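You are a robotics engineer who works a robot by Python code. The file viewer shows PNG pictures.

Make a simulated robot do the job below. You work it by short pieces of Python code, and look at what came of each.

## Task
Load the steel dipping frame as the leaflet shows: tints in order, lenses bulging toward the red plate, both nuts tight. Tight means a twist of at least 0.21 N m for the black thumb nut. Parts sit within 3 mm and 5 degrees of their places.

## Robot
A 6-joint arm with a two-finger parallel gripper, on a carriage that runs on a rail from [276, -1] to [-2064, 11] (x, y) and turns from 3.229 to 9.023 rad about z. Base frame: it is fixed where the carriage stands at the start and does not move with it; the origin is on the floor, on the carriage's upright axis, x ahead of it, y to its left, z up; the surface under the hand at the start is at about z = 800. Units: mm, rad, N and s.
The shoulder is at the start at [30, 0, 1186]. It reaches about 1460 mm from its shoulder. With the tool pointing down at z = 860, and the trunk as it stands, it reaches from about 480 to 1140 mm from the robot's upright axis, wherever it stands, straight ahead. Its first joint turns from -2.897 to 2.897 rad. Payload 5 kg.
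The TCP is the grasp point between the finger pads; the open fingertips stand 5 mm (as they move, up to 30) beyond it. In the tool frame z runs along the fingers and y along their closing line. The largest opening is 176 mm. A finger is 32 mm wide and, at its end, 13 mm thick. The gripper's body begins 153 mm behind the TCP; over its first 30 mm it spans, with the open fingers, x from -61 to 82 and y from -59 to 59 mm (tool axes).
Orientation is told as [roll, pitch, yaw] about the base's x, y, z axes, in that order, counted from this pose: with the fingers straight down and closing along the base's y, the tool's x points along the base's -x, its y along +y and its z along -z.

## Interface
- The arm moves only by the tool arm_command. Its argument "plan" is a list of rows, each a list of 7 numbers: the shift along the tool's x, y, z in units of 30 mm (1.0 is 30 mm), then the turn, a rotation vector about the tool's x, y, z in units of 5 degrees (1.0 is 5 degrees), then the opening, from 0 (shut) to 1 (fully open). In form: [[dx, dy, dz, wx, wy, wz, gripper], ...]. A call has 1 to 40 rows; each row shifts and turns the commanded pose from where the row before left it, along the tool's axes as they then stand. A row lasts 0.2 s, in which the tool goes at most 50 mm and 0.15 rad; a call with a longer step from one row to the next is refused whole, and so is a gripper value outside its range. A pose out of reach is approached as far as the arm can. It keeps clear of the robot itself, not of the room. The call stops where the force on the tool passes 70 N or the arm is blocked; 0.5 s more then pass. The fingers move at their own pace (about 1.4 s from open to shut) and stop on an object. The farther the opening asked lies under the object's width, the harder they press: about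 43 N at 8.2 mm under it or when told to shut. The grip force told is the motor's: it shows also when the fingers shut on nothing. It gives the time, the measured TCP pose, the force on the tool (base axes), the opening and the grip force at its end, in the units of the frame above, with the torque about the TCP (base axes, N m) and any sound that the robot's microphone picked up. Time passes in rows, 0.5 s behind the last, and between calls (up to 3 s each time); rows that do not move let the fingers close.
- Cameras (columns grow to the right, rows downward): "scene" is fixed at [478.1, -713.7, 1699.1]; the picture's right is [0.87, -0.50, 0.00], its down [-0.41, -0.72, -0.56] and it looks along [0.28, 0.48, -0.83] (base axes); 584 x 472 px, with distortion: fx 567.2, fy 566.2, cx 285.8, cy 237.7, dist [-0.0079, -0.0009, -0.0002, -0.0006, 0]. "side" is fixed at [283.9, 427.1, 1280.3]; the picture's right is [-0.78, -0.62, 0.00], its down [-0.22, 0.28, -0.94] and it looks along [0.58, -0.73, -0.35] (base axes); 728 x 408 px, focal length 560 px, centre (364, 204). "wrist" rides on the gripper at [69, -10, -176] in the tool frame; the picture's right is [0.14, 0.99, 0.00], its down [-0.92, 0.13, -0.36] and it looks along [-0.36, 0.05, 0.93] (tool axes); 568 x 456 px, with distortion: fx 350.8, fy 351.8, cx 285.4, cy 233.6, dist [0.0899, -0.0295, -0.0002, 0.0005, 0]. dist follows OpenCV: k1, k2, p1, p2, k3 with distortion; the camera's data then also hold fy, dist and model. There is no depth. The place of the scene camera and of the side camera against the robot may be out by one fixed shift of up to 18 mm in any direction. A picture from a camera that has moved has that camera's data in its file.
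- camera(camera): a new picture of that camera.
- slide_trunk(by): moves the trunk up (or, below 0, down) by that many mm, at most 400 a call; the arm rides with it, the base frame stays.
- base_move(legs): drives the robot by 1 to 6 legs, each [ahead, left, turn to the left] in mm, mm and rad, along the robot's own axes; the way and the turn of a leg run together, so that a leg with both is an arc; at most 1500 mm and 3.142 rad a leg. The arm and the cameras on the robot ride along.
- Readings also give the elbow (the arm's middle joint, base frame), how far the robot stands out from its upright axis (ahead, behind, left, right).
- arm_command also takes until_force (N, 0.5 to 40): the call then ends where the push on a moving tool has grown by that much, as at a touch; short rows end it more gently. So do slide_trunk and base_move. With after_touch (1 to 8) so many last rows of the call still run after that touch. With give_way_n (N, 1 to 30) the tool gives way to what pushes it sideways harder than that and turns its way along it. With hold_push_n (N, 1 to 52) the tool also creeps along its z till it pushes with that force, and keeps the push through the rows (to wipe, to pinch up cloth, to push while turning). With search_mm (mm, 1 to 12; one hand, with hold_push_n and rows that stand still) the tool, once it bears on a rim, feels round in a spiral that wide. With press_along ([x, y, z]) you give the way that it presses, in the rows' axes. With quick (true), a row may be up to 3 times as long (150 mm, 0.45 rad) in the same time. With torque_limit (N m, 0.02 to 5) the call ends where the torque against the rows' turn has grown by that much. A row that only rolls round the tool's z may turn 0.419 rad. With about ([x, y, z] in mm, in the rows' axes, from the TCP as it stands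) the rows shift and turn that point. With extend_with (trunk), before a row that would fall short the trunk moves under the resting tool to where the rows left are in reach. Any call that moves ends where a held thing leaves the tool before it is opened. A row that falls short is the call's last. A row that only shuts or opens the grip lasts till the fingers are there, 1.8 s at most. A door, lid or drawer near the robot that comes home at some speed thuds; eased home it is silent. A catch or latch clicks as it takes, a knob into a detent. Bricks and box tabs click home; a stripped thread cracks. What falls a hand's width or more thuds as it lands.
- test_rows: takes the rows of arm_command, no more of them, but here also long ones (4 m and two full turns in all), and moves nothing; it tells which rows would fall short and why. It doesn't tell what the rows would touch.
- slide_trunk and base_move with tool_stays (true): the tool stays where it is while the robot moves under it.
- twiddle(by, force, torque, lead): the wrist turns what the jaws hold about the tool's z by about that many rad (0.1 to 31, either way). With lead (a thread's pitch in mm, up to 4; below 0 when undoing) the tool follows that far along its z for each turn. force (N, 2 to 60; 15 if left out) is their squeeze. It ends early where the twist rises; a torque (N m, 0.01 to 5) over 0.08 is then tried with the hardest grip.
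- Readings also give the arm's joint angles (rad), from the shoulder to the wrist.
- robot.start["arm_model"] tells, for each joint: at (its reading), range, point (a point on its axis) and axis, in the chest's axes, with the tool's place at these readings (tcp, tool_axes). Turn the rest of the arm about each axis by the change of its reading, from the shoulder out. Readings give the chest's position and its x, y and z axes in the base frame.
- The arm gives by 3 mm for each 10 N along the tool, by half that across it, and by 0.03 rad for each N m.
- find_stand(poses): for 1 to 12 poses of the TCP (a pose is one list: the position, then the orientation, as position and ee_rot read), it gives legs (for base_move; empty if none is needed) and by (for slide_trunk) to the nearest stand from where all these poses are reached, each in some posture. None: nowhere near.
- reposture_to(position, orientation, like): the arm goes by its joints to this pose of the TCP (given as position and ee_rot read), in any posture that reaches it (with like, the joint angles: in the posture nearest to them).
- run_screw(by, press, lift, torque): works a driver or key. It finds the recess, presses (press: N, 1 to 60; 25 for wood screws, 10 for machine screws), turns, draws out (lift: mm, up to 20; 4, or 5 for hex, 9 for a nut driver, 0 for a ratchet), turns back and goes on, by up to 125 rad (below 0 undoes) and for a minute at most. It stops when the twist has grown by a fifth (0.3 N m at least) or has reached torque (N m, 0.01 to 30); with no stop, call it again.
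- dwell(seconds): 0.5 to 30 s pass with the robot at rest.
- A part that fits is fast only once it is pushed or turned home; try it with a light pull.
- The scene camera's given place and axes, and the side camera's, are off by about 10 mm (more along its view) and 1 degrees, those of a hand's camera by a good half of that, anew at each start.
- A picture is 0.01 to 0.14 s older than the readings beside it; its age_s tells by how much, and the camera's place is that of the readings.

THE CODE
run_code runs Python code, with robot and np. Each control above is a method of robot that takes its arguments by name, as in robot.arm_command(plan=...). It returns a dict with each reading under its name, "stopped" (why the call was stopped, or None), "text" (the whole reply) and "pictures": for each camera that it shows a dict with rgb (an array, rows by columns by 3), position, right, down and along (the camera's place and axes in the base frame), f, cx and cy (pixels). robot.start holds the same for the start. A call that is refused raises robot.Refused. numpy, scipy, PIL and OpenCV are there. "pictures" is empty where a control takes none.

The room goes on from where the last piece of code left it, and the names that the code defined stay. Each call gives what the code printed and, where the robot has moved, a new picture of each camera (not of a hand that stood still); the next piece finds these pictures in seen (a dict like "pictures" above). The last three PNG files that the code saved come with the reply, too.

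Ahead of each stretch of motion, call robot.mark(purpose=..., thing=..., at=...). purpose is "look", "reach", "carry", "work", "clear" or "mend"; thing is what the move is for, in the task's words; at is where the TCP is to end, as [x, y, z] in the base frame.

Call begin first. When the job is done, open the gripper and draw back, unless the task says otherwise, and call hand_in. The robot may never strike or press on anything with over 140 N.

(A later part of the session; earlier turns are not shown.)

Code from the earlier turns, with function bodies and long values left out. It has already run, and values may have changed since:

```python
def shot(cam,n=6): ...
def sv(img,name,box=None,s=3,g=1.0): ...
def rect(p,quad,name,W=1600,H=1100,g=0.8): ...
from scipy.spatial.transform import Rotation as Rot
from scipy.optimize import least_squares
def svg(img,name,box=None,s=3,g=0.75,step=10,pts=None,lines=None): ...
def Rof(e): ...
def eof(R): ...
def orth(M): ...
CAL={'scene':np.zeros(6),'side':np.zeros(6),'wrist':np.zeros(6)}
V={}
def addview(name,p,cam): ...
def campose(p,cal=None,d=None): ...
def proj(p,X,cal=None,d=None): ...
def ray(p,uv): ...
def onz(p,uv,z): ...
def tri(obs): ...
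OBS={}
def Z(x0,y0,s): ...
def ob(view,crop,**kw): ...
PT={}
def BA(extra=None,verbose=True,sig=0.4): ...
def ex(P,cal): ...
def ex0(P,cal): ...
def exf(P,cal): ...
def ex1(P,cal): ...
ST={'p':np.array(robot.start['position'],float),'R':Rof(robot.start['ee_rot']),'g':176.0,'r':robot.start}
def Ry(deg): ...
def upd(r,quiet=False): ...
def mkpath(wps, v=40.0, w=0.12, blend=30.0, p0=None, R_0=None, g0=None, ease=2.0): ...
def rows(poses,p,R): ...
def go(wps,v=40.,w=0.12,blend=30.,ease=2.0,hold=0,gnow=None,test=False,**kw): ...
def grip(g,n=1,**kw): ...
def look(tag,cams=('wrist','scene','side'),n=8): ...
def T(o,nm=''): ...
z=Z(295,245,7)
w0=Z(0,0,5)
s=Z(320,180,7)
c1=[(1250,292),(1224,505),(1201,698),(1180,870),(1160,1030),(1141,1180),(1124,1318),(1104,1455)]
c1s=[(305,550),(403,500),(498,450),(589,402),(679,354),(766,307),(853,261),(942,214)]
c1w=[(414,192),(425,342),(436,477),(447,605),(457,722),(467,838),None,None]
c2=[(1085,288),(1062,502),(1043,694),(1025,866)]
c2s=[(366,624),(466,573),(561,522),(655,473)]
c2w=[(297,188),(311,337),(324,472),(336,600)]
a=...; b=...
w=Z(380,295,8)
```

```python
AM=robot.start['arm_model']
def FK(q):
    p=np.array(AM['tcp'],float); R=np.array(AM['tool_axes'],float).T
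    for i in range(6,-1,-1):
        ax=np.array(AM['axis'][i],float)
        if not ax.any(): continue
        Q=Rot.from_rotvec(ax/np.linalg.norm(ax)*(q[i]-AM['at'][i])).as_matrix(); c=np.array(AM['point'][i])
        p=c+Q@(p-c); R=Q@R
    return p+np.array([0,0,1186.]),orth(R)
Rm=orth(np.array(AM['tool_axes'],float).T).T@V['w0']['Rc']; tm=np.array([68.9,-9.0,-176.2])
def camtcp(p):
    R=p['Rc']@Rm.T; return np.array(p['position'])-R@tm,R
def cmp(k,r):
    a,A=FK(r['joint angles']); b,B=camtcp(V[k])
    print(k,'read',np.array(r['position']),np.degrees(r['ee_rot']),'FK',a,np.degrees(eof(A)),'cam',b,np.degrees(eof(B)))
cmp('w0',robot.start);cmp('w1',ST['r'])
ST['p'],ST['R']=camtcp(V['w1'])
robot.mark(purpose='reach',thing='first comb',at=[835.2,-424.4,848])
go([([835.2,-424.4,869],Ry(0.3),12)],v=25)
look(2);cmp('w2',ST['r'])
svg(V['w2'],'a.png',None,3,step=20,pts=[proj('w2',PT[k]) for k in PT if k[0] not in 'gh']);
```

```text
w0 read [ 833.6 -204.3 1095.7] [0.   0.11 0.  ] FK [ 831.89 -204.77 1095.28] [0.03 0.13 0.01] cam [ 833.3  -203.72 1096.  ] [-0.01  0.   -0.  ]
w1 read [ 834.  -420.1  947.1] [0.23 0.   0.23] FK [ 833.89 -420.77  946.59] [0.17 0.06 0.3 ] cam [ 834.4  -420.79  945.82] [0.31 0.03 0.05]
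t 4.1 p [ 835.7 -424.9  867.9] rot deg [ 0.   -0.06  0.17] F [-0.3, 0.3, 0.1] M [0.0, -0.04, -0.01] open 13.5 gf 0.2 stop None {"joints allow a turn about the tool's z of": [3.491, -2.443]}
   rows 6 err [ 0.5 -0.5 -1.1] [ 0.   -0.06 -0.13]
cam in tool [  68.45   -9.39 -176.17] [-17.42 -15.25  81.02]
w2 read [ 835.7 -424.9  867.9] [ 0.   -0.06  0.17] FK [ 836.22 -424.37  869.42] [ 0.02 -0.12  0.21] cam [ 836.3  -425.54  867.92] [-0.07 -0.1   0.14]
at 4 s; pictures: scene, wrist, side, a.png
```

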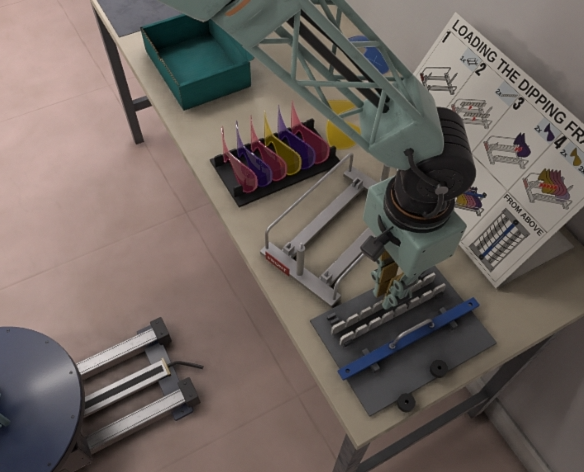

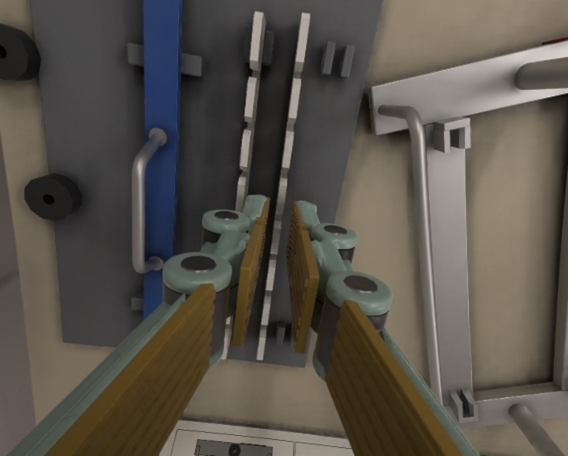

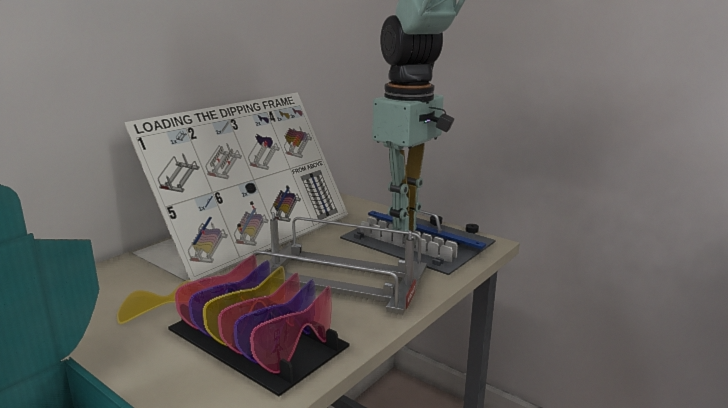

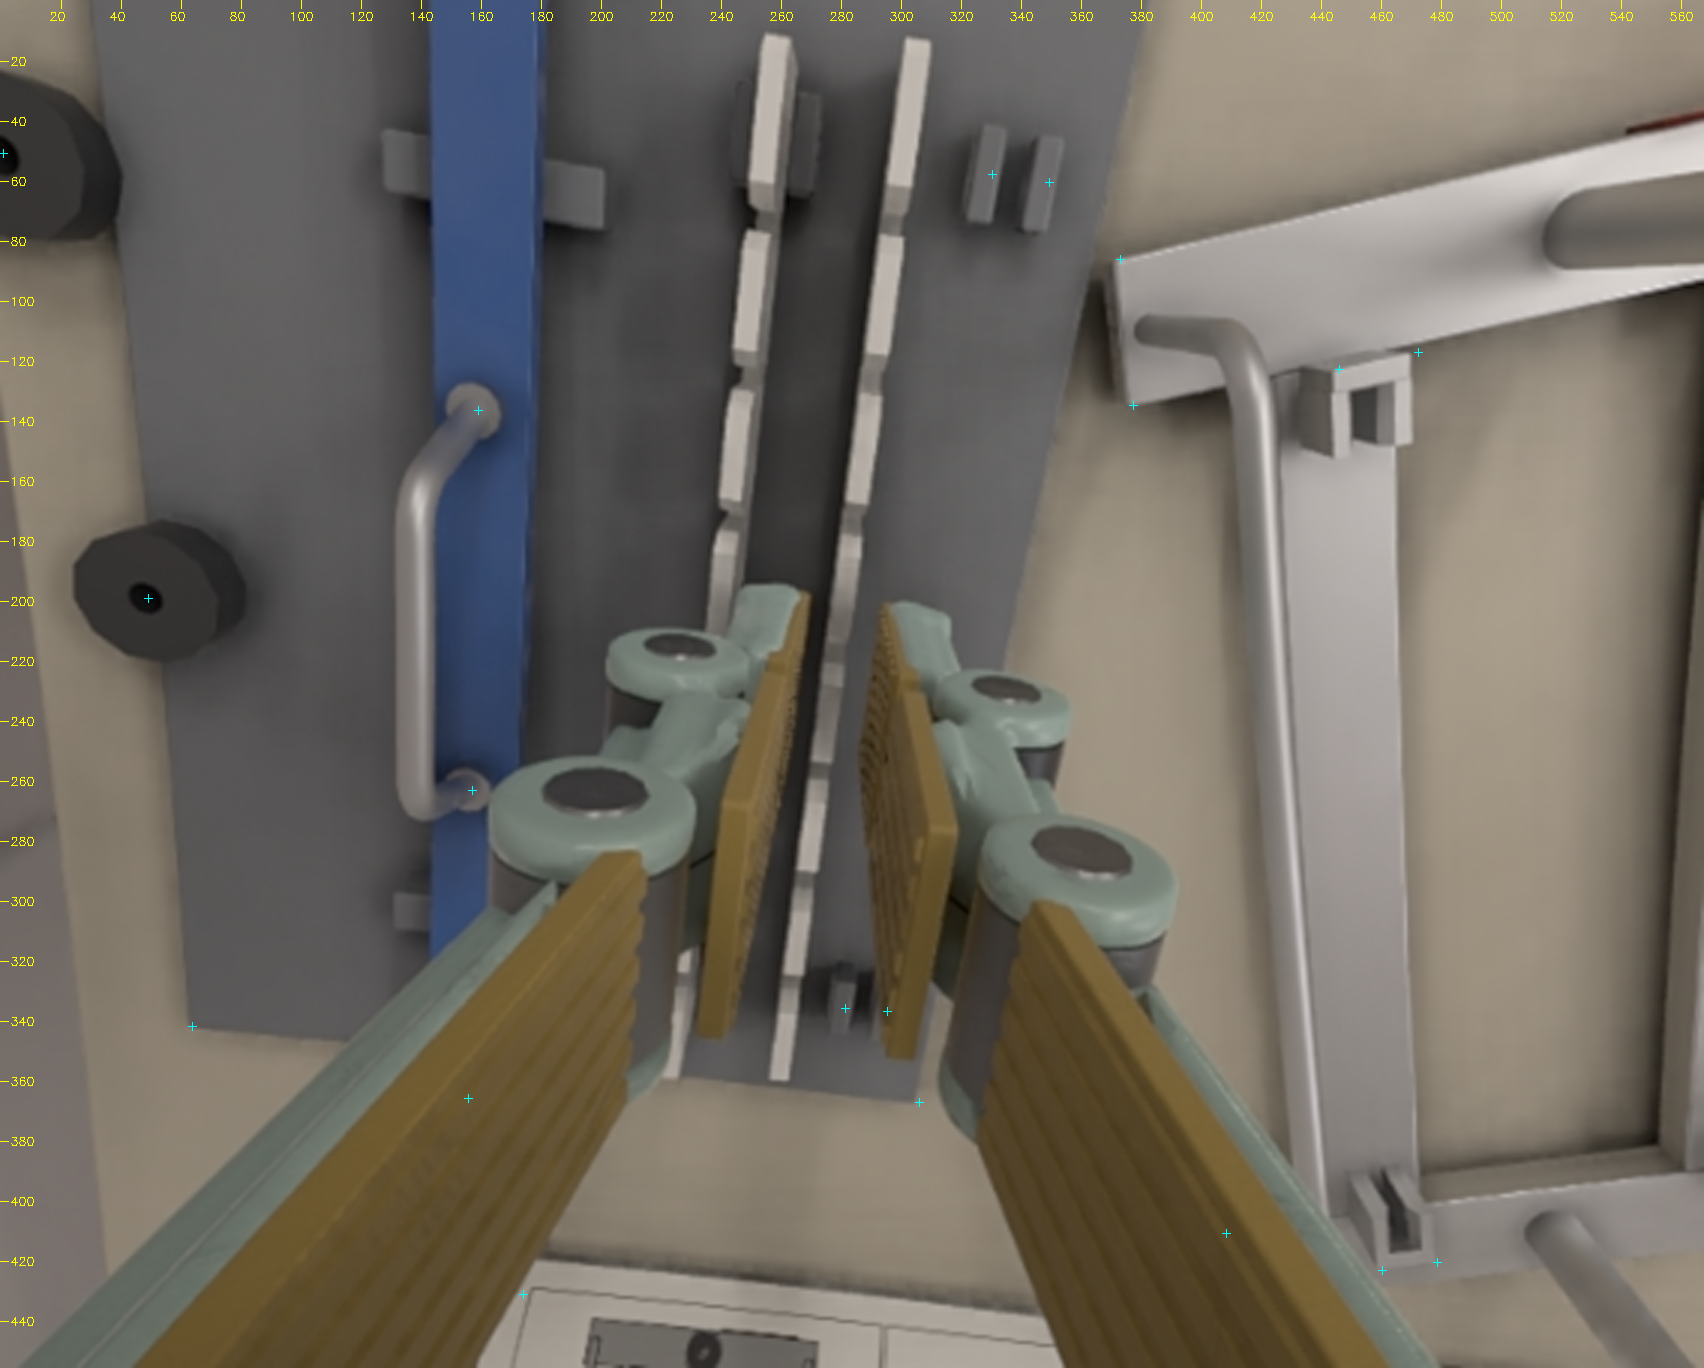

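```python
ob('w2',(0,0,3),N2=(145,598),HB1=(474,410),HB2=(467,790),T3=(188,1028),T2=(915,1103),jA=(1045,184),jB=(988,174),FRo=(1115,261),FRi=(1128,407),sFRa=(1333,369),sFRb=(1411,352),sBRa=(1377,1270),sBRb=(1431,1261),jD=(841,1007))
import inspect
def BA(extra=None,verbose=True,sig=0.4):
    from scipy.sparse import lil_matrix
    names=[k for k in OBS if len(OBS[k])>1]
    wv=[k for k in V if V[k]['cam']=='wrist' and any(k in OBS[n] for n in names)]
    cams=['scene','side','wrist']
    x0=np.concatenate([CAL[c] for c in cams]+[V[k]['d'] for k in wv]+[tri(OBS[n]) for n in names])
    byv={}
    for i,n in enumerate(names):
        for v,uv in OBS[n].items(): byv.setdefault(v,[]).append((i,uv))
    byv={v:(np.array([a for a,b in l]),np.array([b for a,b in l])) for v,l in byv.items()}
    def un(x):
        return {c:x[6*i:6*i+6] for i,c in enumerate(cams)},{k:x[18+6*i:24+6*i] for i,k in enumerate(wv)},x[18+6*len(wv):].reshape(-1,3)
    def f(x):
        cal,d,X=un(x); r=[]
        for v,(i,uv) in byv.items():
            e=((proj(V[v],X[i],cal[V[v]['cam']],d.get(v,np.zeros(6)))-uv)/sig).ravel()
            r.append(e*np.sqrt(2/(np.sqrt(1+e*e/4)+1)))
        for c in cams: r.append(cal[c]/(np.array([12,12,16,.017,.017,.017]) if c!='wrist' else np.array([4,4,8,.009,.009,.009])))
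        for k in wv: r.append(d[k]/np.array([.6,.6,.6,.0015,.0015,.0015]))
        if extra: r.append(np.array(extra(dict(zip(names,X)),cal)))
        return np.concatenate(r)
    xs=np.concatenate([[1,1,1,.002,.002,.002]]*(3+len(wv))+[np.ones(3*len(names))])
    s=least_squares(lambda y:f(y*xs),x0/xs,max_nfev=25)
    cal,d,X=un(s.x*xs)
    C=np.linalg.inv(s.jac.T@s.jac); sd=np.sqrt(np.diag(C))*xs
    for c in cams: CAL[c]=cal[c].copy()
    for k in wv: V[k]['d']=d[k].copy(); print(k,d[k][:3],np.degrees(d[k][3:]))
    for i,n in enumerate(names):
        PT[n]=X[i].copy(); e={v:np.linalg.norm(proj(v,X[i])-uv) for v,uv in OBS[n].items()}
        if verbose or max(e.values())>1.2: print(n,X[i].round(1),' '.join('%s:%.1f'%a for a in e.items() if a[1]>.6))
    for i,c in enumerate(cams): print(c,CAL[c][:3],np.degrees(CAL[c][3:]),'sd',sd[6*i:6*i+3],np.degrees(sd[6*i+3:6*i+6]))
BA(ex1)
w=Z(0,0,3)
print('fingers',[onz('w2',w(*q),839.5) for q in [(737,590),(810,594),(881,604),(950,616)]])
print('c1',[onz('w2',w(*q),833.8) for q in [(908,115),(886,297),(863,452),(841,590),(811,828),(796,932),(784,1035)]])
print('c2',[onz('w2',w(*q),833.8) for q in [(770,110),(751,293),(736,448),(722,590),(676,1035)]])
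print('ends',onz('w2',w(918,39),830),onz('w2',w(779,1080),833),onz('w2',w(778,35),830),onz('w2',w(670,1079),833))
```

```text
w0 [-0.41  0.02  0.36] [-0.03 -0.06  0.06]
w1 [ 0.12 -0.08 -0.12] [ 0.01  0.01 -0.05]
w2 [ 0.36  0.02 -0.19] [ 0.03  0.06 -0.01]
FLo [ 698.6 -219.6  809.2] sd0:0.8
FLi [ 724.8 -210.1  809.2] 
FRo [ 755.4 -380.9  809.2] 
FRi [ 781.4 -371.9  809.2] 
BLi [ 935.5 -135.8  809.2] 
BRi [ 992.7 -296.9  809.2] 
PF [ 739.9 -294.7  905.3] sc0:0.6 w0:0.6
PB [ 977.  -211.4  905.4] sd0:0.8
RL [ 703.  -235.   823.9] 
RR [ 721.7 -289.1  825.4] 
T1 [ 710.2 -383.2  801.8] 
T2 [ 968.8 -385.3  801.8] w0:0.7
T3 [ 967.8 -574.8  801.9] 
T4 [ 709.4 -572.   801.9] 
H1 [ 712.8 -497.8  821.3] 
H2 [ 964.8 -499.5  821.2] 
N1 [ 769.1 -584.2  814.4] 
N2 [ 847.  -565.1  819.5] 
HB1 [ 798.8 -498.9  825. ] 
HB2 [ 879.  -499.4  825. ] 
K1 [713.4  36.3 801.9] 
K2 [ 712.6 -103.2  801.9] 
K4 [951.9  34.3 801.9] 
gLm [ 818.6 -116.1 1091.3] 
gLp [ 849.7 -116.1 1091.3] 
hLm [ 817.7 -116.  1134. ] 
hLp [ 847.9 -115.9 1134. ] 
gRp [ 850.2 -292.3 1090.2] 
gRm [ 818.3 -292.2 1090.2] 
hRp [ 849.  -292.9 1131.9] sd0:1.0
hRm [ 817.5 -292.9 1132. ] 
shF [ 740.  -295.6  892.4] 
sFRa [ 769.3 -340.   824.8] 
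sFRb [ 764.7 -326.9  824.7] 
shB [ 977.  -211.6  891.9] sd0:0.7
sBRa [ 981.6 -265.3  825.5] 
sBRb [ 977.6 -252.   824.4] 
sBLa [ 951.9 -180.   825.1] 
sBLb [ 947.4 -167.1  824.8] 
jA [ 744.7 -397.8  812.6] 
jB [ 744.6 -408.6  813. ] 
jC [ 934.1 -399.6  811.1] 
jD [ 934.  -410.3  811.7] 
scene [ -4.56  16.86 -16.54] [-0.4  -0.08 -0.74] sd [3.04 2.86 2.28] [0.16 0.18 0.13]
side [ 3.88  6.28 -1.97] [ 0.02  0.66 -0.41] sd [2.54 2.14 2.72] [0.12 0.15 0.11]
wrist [ 3.1  -1.65  9.82] [0.51 0.27 0.16] sd [0.64 0.63 0.79] [0.12 0.13 0.15]
fingers [array([ 822.36, -445.27,  839.5 ]), array([ 821.18, -431.45,  839.5 ]), array([ 821.22, -417.77,  839.5 ]), array([ 821.73, -404.3 ,  839.5 ])]
c1 [array([ 740.3 , -425.41,  833.8 ]), array([ 767.78, -424.84,  833.8 ]), array([ 794.47, -425.06,  833.8 ]), array([ 821.07, -425.57,  833.8 ]), array([ 873.52, -424.85,  833.8 ]), array([ 899.37, -424.89,  833.8 ]), array([ 926.72, -424.28,  833.8 ])]
c2 [array([ 742.84, -448.03,  833.8 ]), array([ 770.53, -448.41,  833.8 ]), array([ 797.11, -448.51,  833.8 ]), array([ 824.35, -448.59,  833.8 ]), array([ 929.93, -448.72,  833.8 ])]
ends [ 729.11 -425.4   830.  ] [ 939.94 -423.92  833.  ] [ 731.83 -448.17  830.  ] [ 942.93 -449.1   833.  ]
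at 4 s; pictures: none, as the robot has not moved
```

```python
def vis(k):
    p=V[k]; Rc,t=campose(p,np.zeros(6)); R=Rc@Rm.T; return t-R@tm,R
ST['p'],ST['R']=vis('w2'); print(ST['p'])
p=ST['p'].copy()
go([(p+[-1.5,1.5,-3],Ry(0.3),None),(p+[-1.8,1.5,-19],None,None)],v=6,blend=2,ease=1,until_force=4)
if ST['r']['stopped'] is None:
    go([(ST['p']+[0,-1.6,0],None,0)],ease=1,gnow=0,hold=3)
look(3);cmp('w3',ST['r'])
svg(V['w3'],'a.png',None,3,step=20);
```

```text
[ 836.09 -425.01  868.07]
t 5.4 p [ 835.1 -424.   850.8] rot deg [ 0.   -0.06  0.17] F [-0.1, 0.6, -1.3] M [-0.02, 0.02, 0.0] open 13.5 gf 0.0 stop None {"joints allow a turn about the tool's z of": [3.491, -2.443]}
   rows 5 err [ 0.81 -0.49  1.73] [ 0.   -0.06 -0.13]
t 7.0 p [ 834.2 -425.2  849.4] rot deg [-0.52  0.    0.23] F [-0.4, -0.1, -0.1] M [-0.01, -0.08, -0.04] open 4.1 gf 38.3 stop None {'mean force': [0.3, 0.07, 0.91], "joints allow a turn about the tool's z of": [3.491, -2.443]}
   rows 5 err [-0.9  0.4 -1.4] [-0.52  0.06  0.06]
cam in tool [  70.93  -10.11 -177.02] [-17.5  -15.21  81.09]
w3 read [ 834.2 -425.2  849.4] [-0.52  0.    0.23] FK [ 833.24 -426.25  850.29] [-0.5   0.03  0.24] cam [ 832.36 -426.33  850.3 ] [-0.49 -0.06  0.14]
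at 7 s; pictures: scene, wrist, side, a.png
```

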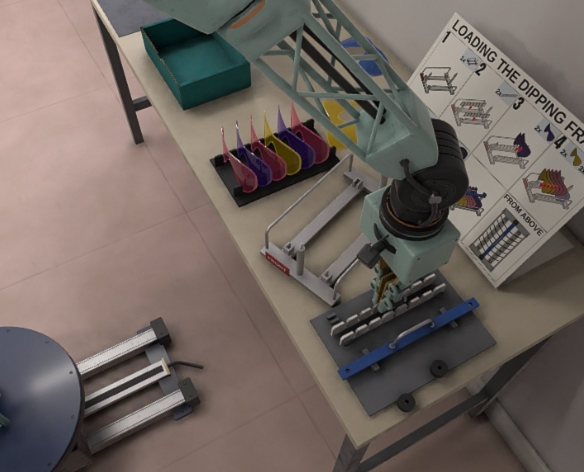

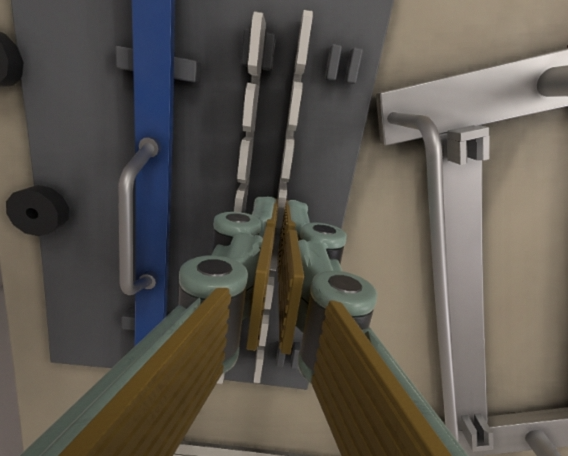

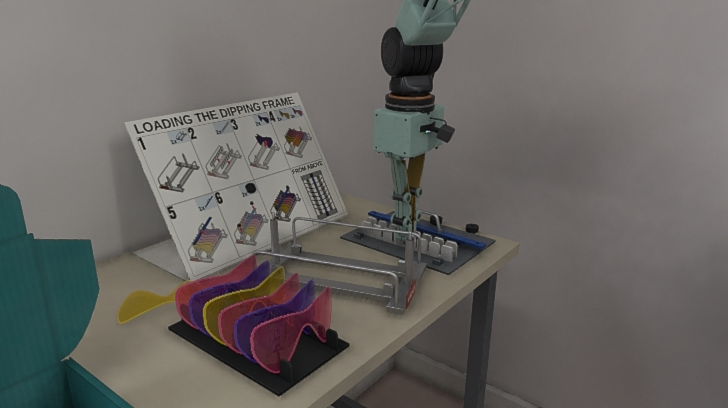

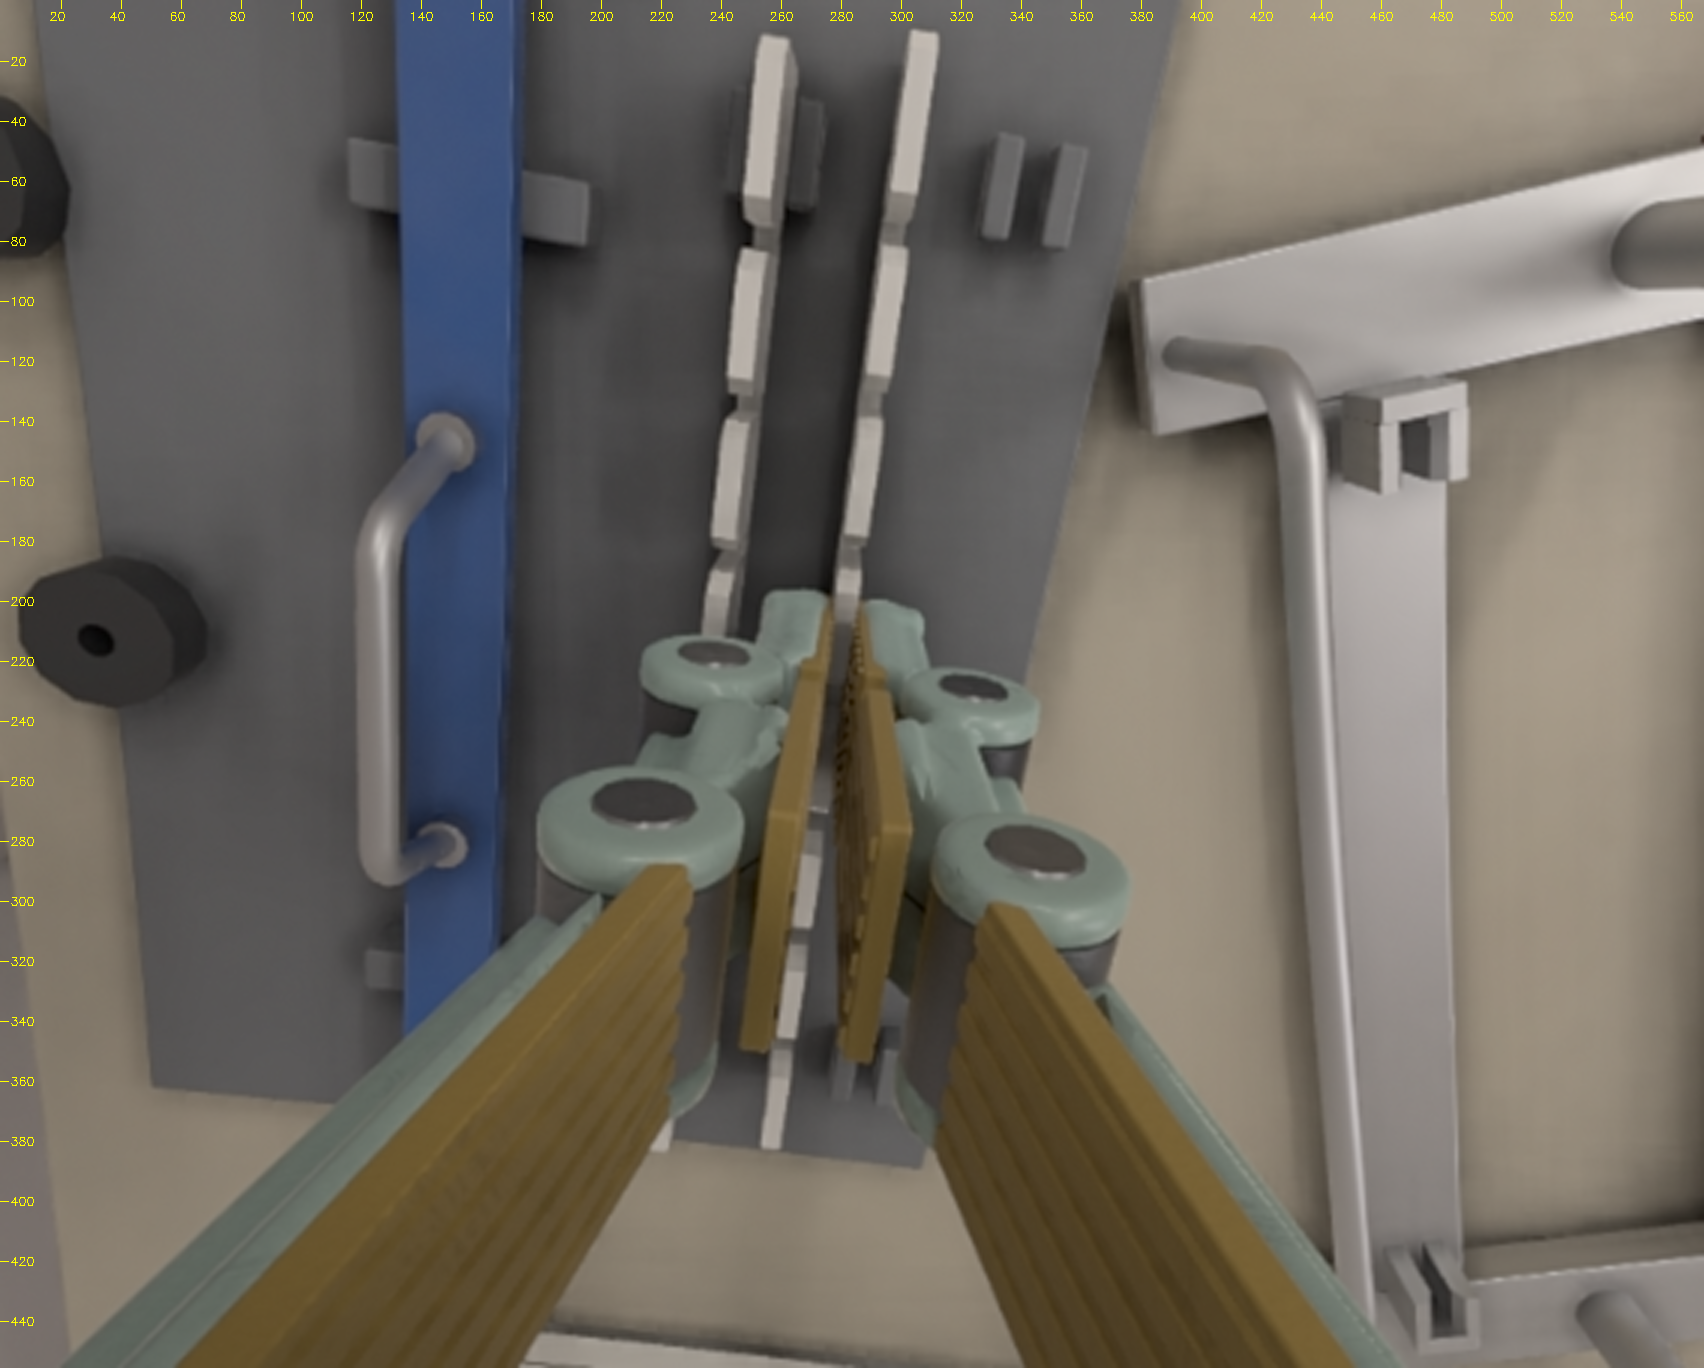

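```python
ob('w3',(0,0,3),N2=(95,640),HB1=(445,442),HB2=(441,845),T3=(151,1087),T2=(922,1169),jA=(1066,197),jB=(1004,187),FRo=(1142,280),FRi=(1154,436),sFRa=(1381,397),sFRb=(1466,381),sBRa=(1418,1353),sBRb=(1478,1344))
BA(ex1,False)
p,R=vis('w3'); print(p,np.degrees(eof(R)))
w=Z(0,0,3)
c=np.array([onz('w3',w(*q),833.8) for q in [(913,117),(886,318),(861,487),(806,892),(790,1002),(775,1107)]]); print(c)
print('ends',onz('w3',w(924,31),830),onz('w3',w(770,1149),833))
print('in tool',(c-p)@R)
print('hoop',T({'w3':w(1300,400),'w1':Z(325,10,7)(298,735)}))
FC=(PT['shF']+PT['shB'])/2; d=PT['shB']-PT['shF']; print(FC,np.degrees(np.arctan2(d[1],d[0])),np.linalg.norm(d))
FA=19.5; FC=np.array([858.4,-253.55,0]); FU=np.array([np.cos(np.radians(FA)),np.sin(np.radians(FA)),0]); FV=np.array([-FU[1],FU[0],0]); EZ=np.array([0,0,1.])
def F(u,v,z): return FC+u*FU+v*FV+z*EZ
def Finv(X): X=np.asarray(X)-FC; return np.stack([X@FU,X@FV,X[...,2]],-1)
def fuse(k=None):
    r=ST['r']; a,A=FK(r['joint angles']); ps=[np.array(r['position']),a]; Rs=[Rof(r['ee_rot']),A]
    if k: b,B=camtcp(V[k]); ps+=[b]; Rs+=[B,B]
    ST['p']=np.mean(ps,0); ST['R']=orth(np.mean(Rs,0)); return ST['p'],ST['R']
ST['p'],ST['R']=p,R
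du=p[0]-834.3
robot.mark(purpose='carry',thing='first comb',at=list(F(du,-45,858)))
go([(p+[0,0,85],None,0),(F(du,-45,935),Ry(FA),0),(F(du,-45,878),None,0)],v=32,blend=22)
look(4);cmp('w4',ST['r'])
svg(V['w4'],'a.png',None,3,step=20);
```

```text
w0 [-0.48  0.01  0.33] [-0.03 -0.08  0.06]
w1 [ 0.07 -0.1  -0.3 ] [ 0.01  0.01 -0.05]
w2 [ 0.33 -0.01 -0.43] [ 0.02  0.04 -0.01]
w3 [0.15 0.06 0.45] [0.   0.03 0.01]
scene [ -4.65  16.52 -16.15] [-0.41 -0.07 -0.74] sd [3.   2.83 2.09] [0.16 0.18 0.12]
side [ 3.62  6.37 -1.21] [ 0.04  0.68 -0.43] sd [2.49 2.11 2.53] [0.12 0.15 0.1 ]
wrist [ 3.25 -1.58  9.87] [0.53 0.25 0.16] sd [0.61 0.62 0.79] [0.11 0.13 0.15]
[ 832.53 -426.06  849.9 ] [-0.46 -0.05  0.14]
[[ 739.44 -426.12  833.8 ]
 [ 767.34 -425.92  833.8 ]
 [ 794.37 -426.12  833.8 ]
 [ 874.56 -425.66  833.8 ]
 [ 900.55 -425.71  833.8 ]
 [ 927.17 -425.69  833.8 ]]
ends [ 727.96 -426.18  830.  ] [ 939.07 -425.45  833.  ]
in tool [[ 93.1    0.3   16.01]
 [ 65.2    0.43  16.04]
 [ 38.17   0.16  16.06]
 [-42.02   0.43  16.13]
 [-68.01   0.31  16.15]
 [-94.63   0.26  16.18]]
 [ 769.22 -370.53  868.1 ] [1.6, 1.0]
hoop [ 769.22 -370.53  868.1 ]
[ 858.41 -253.68  892.38] 19.506681955023456 251.25167629734443
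t 9.6 p [ 871.6 -297.7  877.6] rot deg [ 0.23 -0.11 19.65] F [0.2, -0.7, -1.0] M [0.03, 0.06, -0.03] open 4.1 gf 38.6 stop None {"joints allow a turn about the tool's z of": [3.665, -2.269]}
   rows 11 err [-0.15 -1.14 -0.4 ] [ 0.25 -0.03  0.15]
cam in tool [  67.71   -7.9  -176.97] [-17.38 -15.2   81.02]
w4 read [ 871.6 -297.7  877.6] [ 0.23 -0.11 19.65] FK [ 873.15 -297.57  879.11] [ 0.06 -0.1  19.71] cam [ 872.4  -296.48  878.35] [ 0.17 -0.1  19.63]
at 10 s; pictures: scene, wrist, side, a.png
```

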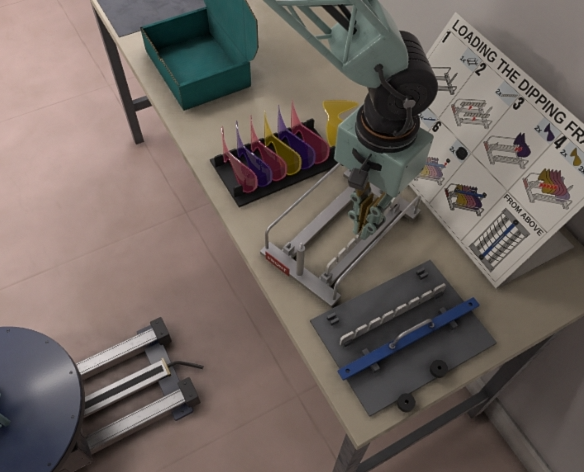

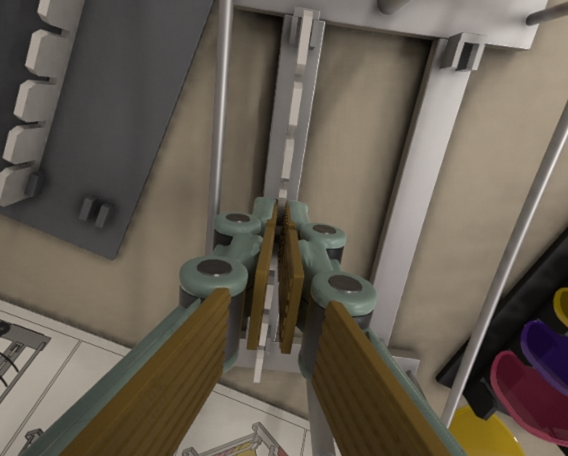

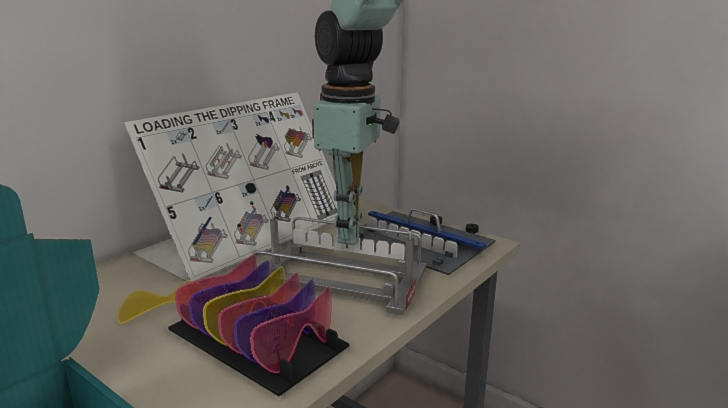

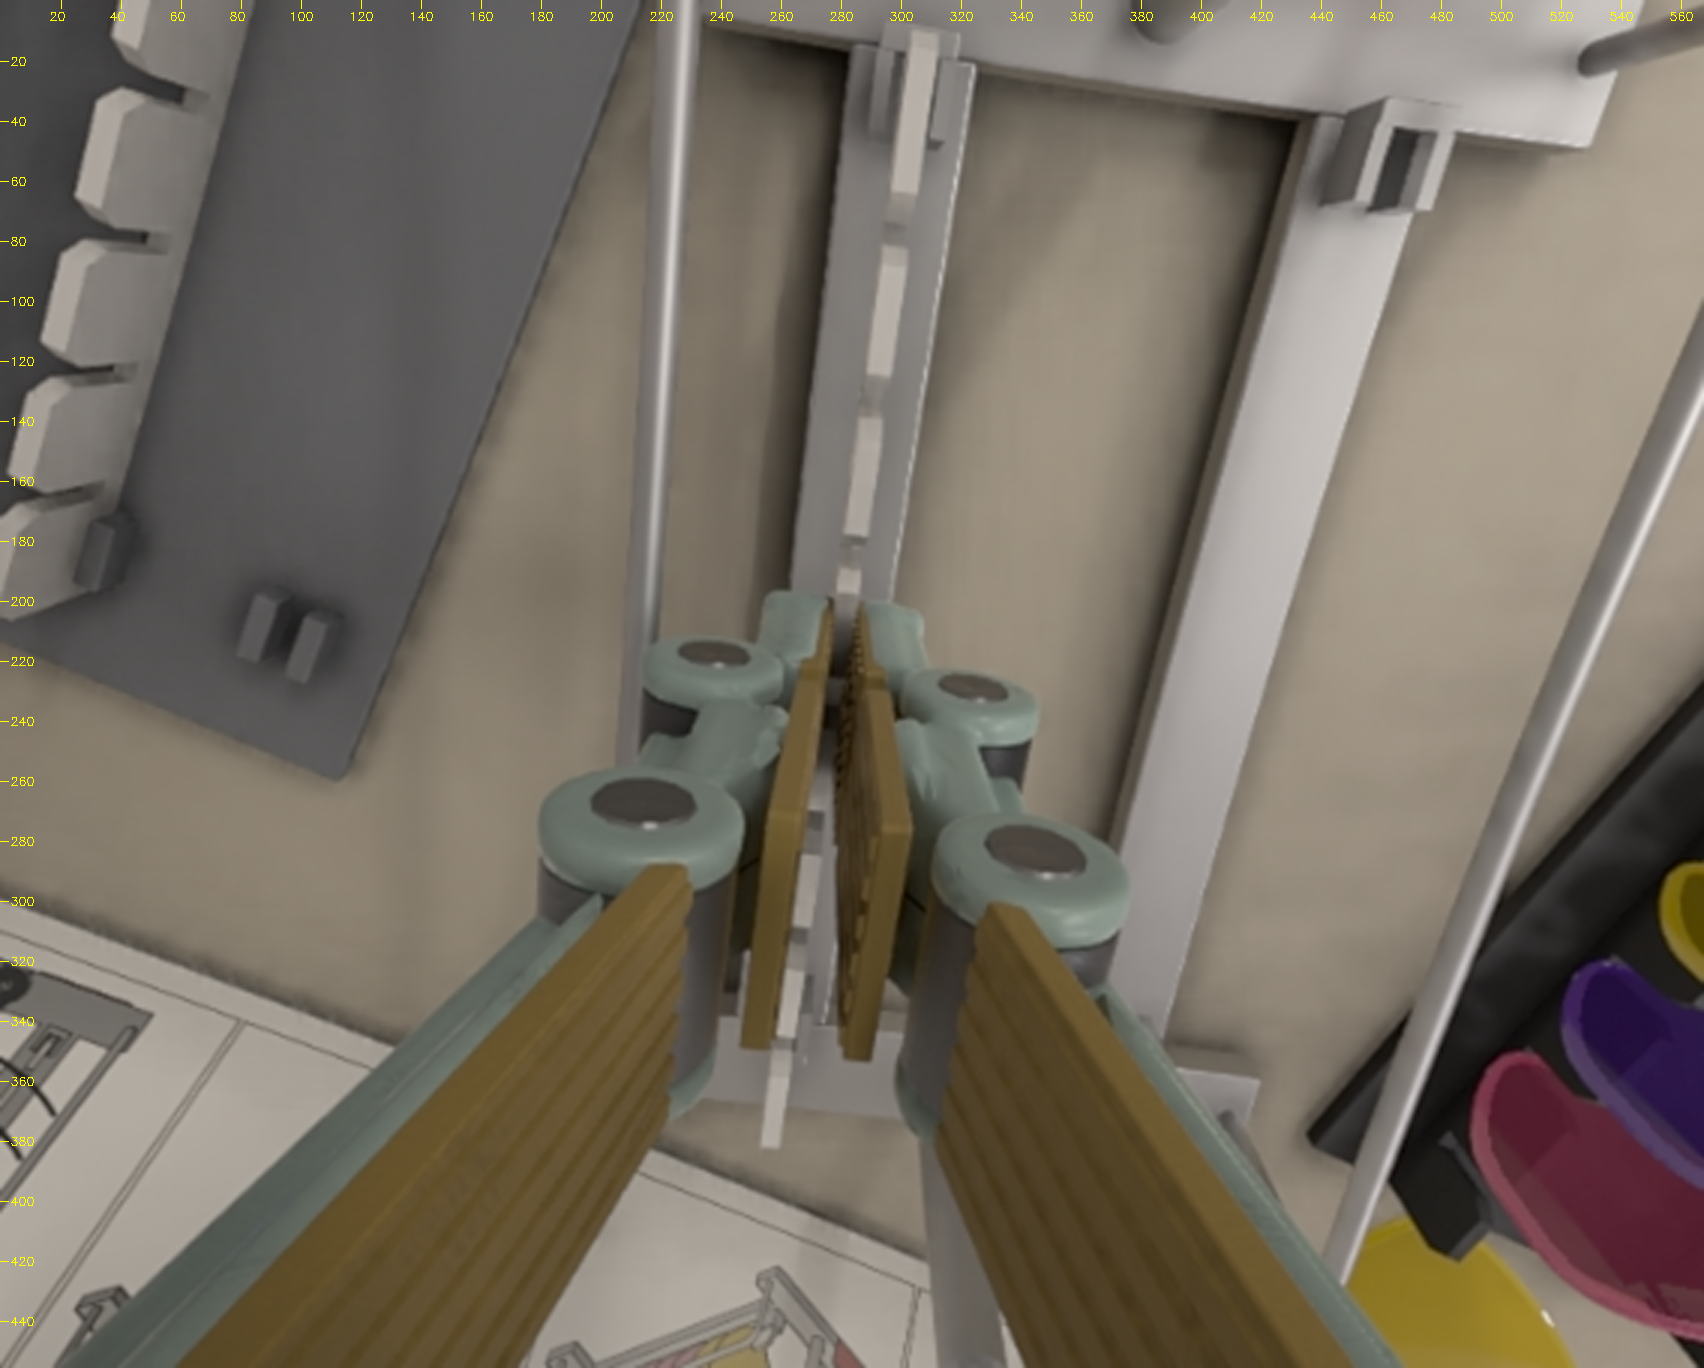

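```python
ob('w4',(0,0,3),T2=(342,781),jC=(307,647),jD=(258,627),FLi=(1592,147),BLi=(1260,1081),sFRb=(960,34),sFLa=(1389,97),sFLb=(1463,106),K3=(1310,1137))
ob('w0',(110,20,5),sFLa=(680,232),sFLb=(745,220))
BA(ex1,False)
p,R=vis('w4'); print(Finv(p),np.degrees(eof(R)))
for k in ['sFRa','sFRb','sBRa','sBRb','sFLa','sFLb','sBLa','sBLb','shF','shB','PF','PB','FRi','FLi','BLi','BRi']: print(k,Finv(PT[k]))
comb=np.array([[-.85+105.6,.3,48],[-.85-105.6,.3,48],[-.85-105.6,.3,16],[-.85+105.6,.3,16],[-.85+105.6,.3,48]])@R.T+p
print(Finv(comb))
svg(V['sd4'],'a.png',(280,205,430,290),10,lines=[proj('sd4',comb)])
svg(V['w4'],'b.png',(270,0,340,70),12,lines=[proj('w4',comb)]);
```

```text
w0 [-0.33  0.09  0.32] [-0.01 -0.07  0.04]
w1 [ 0.08 -0.08 -0.41] [-0.    0.04 -0.05]
w2 [ 0.41  0.08 -0.48] [ 0.02  0.06 -0.02]
w3 [0.21 0.17 0.41] [-0.    0.05  0.  ]
w4 [-0.29 -0.3   0.2 ] [ 0.01 -0.07  0.03]
scene [ -5.11  16.63 -16.26] [-0.41 -0.04 -0.75] sd [2.88 2.79 2.02] [0.16 0.17 0.12]
side [ 3.83  6.78 -1.6 ] [ 0.06  0.67 -0.43] sd [2.43 2.02 2.43] [0.11 0.15 0.1 ]
wrist [ 3.21 -1.78  9.92] [0.48 0.21 0.18] sd [0.57 0.58 0.78] [0.1  0.12 0.14]
[ -1.3  -45.69 878.04] [ 0.12 -0.1  19.57]
sFRa [-112.95  -51.82  825.13]
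sFRb [-112.75  -38.14  825.19]
sBRa [112.09 -52.36 825.69]
sBRb [112.63 -38.44 824.75]
sFLa [-112.39   37.58  828.1 ]
sFLb [-112.84   51.85  825.78]
sBLa [112.53  37.86 825.55]
sBLb [112.61  51.43 825.27]
shF [-125.61   -0.21  892.64]
shB [125.69  -0.22 892.19]
PF [-125.41    0.65  905.48]
PB [125.74   0.04 905.54]
FRi [-112.1   -85.95  809.66]
FLi [-112.25   85.88  809.7 ]
BLi [112.12  84.96 809.7 ]
BRi [111.9  -85.86 809.69]
[[-105.96  -45.43  829.86]
 [ 105.24  -45.16  830.23]
 [ 105.18  -45.22  862.23]
 [-106.02  -45.49  861.86]
 [-105.96  -45.43  829.86]]
at 10 s; pictures: a.png, b.png
```

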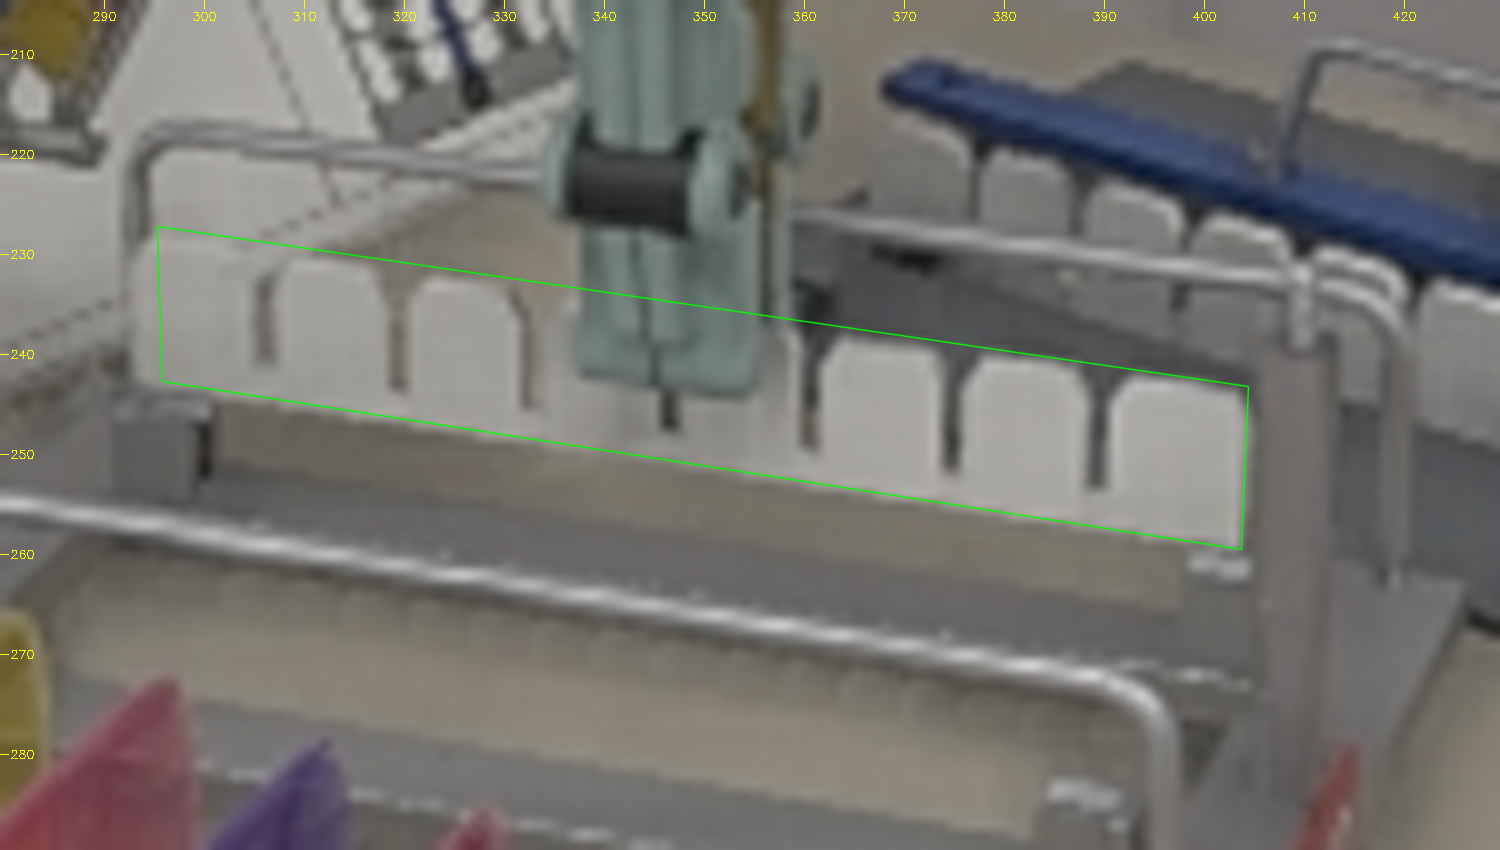

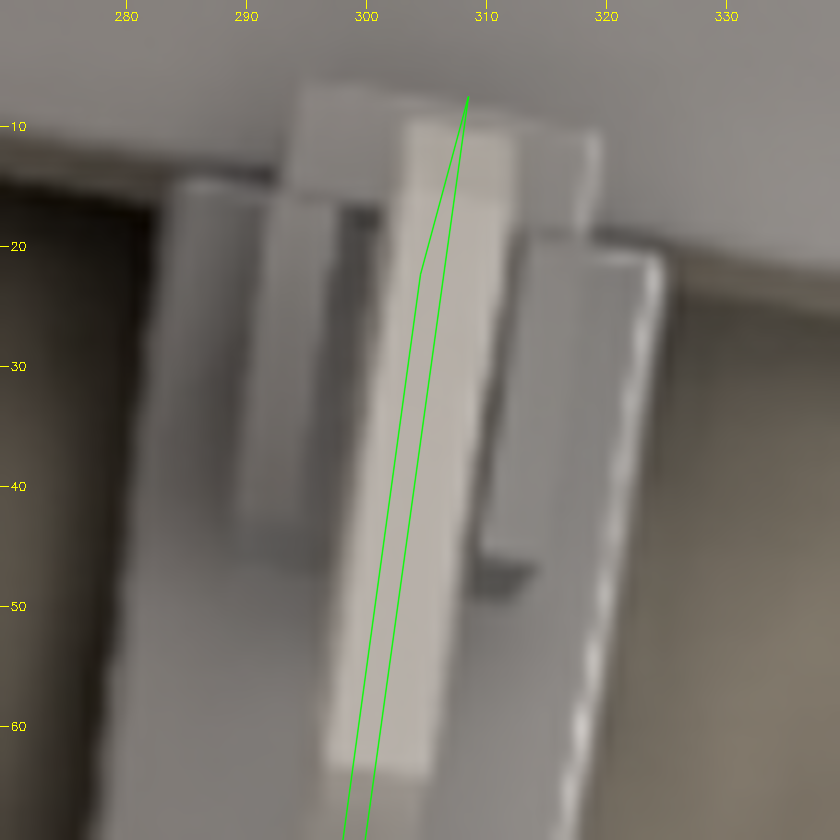

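```python
def onplane(view,uv,n,X0):
    t,d=ray(view,uv); return t+d*((X0-t)@n)/(d@n)
s=Z(280,205,10)
for q,v in [((133,330),-42.8),((265,350),-45.3),((399,370),-45.3),((527,390),-45.3),((669,415),-45.3),((810,420),-45.3),((953,440),-45.3),((1098,460),-45.3),((1245,470),-47.8),((112,440),-38.2),((1098,490),-45.3),((1050,522),-42.8),((1030,360),-45.3)]:
    print(q,Finv(onplane('sd4',s(*q),FV,F(0,v,0))))
w=Z(270,0,12)
print([Finv(onz('w4',w(*q),z)) for q,z in [((460,124),858),((455,195),861.9),((380,772),861.9),((345,205),825),((528,232),825),((305,82),825),((603,130),825)]])
w=Z(0,0,3)
print([Finv(onz('w4',w(*q),z)) for q,z in [((898,222),857),((895,248),857),((878,374),861.9),((873,393),857),((869,419),857),((856,536),861.9),((803,928),862),((787,1038),862),((770,1149),862)]])
```

```text
(133, 330) [109.68 -42.8  841.17]
(265, 350) [ 83.68 -45.3  839.95]
(399, 370) [ 56.45 -45.3  840.02]
(527, 390) [ 30.82 -45.3  839.9 ]
(669, 415) [  2.82 -45.3  839.21]
(810, 420) [-24.53 -45.3  842.5 ]
(953, 440) [-51.84 -45.3  842.82]
(1098, 460) [-79.08 -45.3  843.19]
(1245, 470) [-105.59  -47.8   844.35]
(112, 440) [112.68 -38.2  819.84]
(1098, 490) [-79.25 -45.3  837.27]
(1050, 522) [-71.16 -42.8  830.72]
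(1030, 360) [-65.94 -45.3  860.82]
[array([-105.9 ,  -45.52,  858.  ]), array([-102.99,  -45.47,  861.9 ]), array([-84.4 , -45.27, 861.9 ]), array([-108.85,  -48.97,  825.  ]), array([-108.97,  -40.8 ,  825.  ]), array([-113.  ,  -51.39,  825.  ]), array([-113.06,  -38.19,  825.  ])]
[array([-80.61, -45.5 , 857.  ]), array([-76.87, -45.41, 857.  ]), array([-57.92, -45.48, 861.9 ]), array([-54.5 , -45.71, 857.  ]), array([-50.22, -45.78, 857.  ]), array([-31.01, -45.38, 861.9 ]), array([ 48.96, -44.95, 862.  ]), array([ 75.61, -45.03, 862.  ]), array([104.55, -45.29, 862.  ])]
at 10 s; pictures: none, as the robot has not moved
```

```python
ST['p'],ST['R']=vis('w4'); p=ST['p'].copy()
d=-2.3*FU+0.2*FV
go([(p+d+[0,0,-2.5],None,0),(p+d+[0,0,-22],None,0)],v=2.5,blend=1,ease=1,until_force=4)
look(5);cmp('w5',ST['r']); print(Finv(fuse('w5')[0]))
svg(V['sd5'],'a.png',(280,205,430,290),8)
svg(V['w5'],'b.png',(270,0,340,70),10);
```

```text
t 11.2 p [ 868.4 -297.7  872.6] rot deg [ 0.23 -0.11 19.65] F [-0.6, -0.3, 0.0] M [0.03, -0.08, -0.02] open 4.1 gf 38.5 stop stopped in row 5: the force on the tool changed by as much as was asked; the commanded pose now lies on the row's line, as far along as the tool got {"joints allow a turn about the tool's z of": [3.665, -2.269], 'stopped in row 5': "the force on the tool changed by as much as was asked; the commanded pose now lies on the row's line, as far along as the tool got"}
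   rows 11 err [-1.79 -0.07 16.56] [0.11 0.02 0.08]
cam in tool [  67.06   -8.77 -176.37] [-17.39 -15.11  81.14]
w5 read [ 868.4 -297.7  872.6] [ 0.23 -0.11 19.65] FK [ 869.19 -296.17  873.56] [ 0.13 -0.01 19.82] cam [ 869.88 -297.01  872.69] [ 0.25 -0.04 19.53]
[ -4.35 -44.51 872.95]
at 11 s; pictures: scene, wrist, side, a.png, b.png
```

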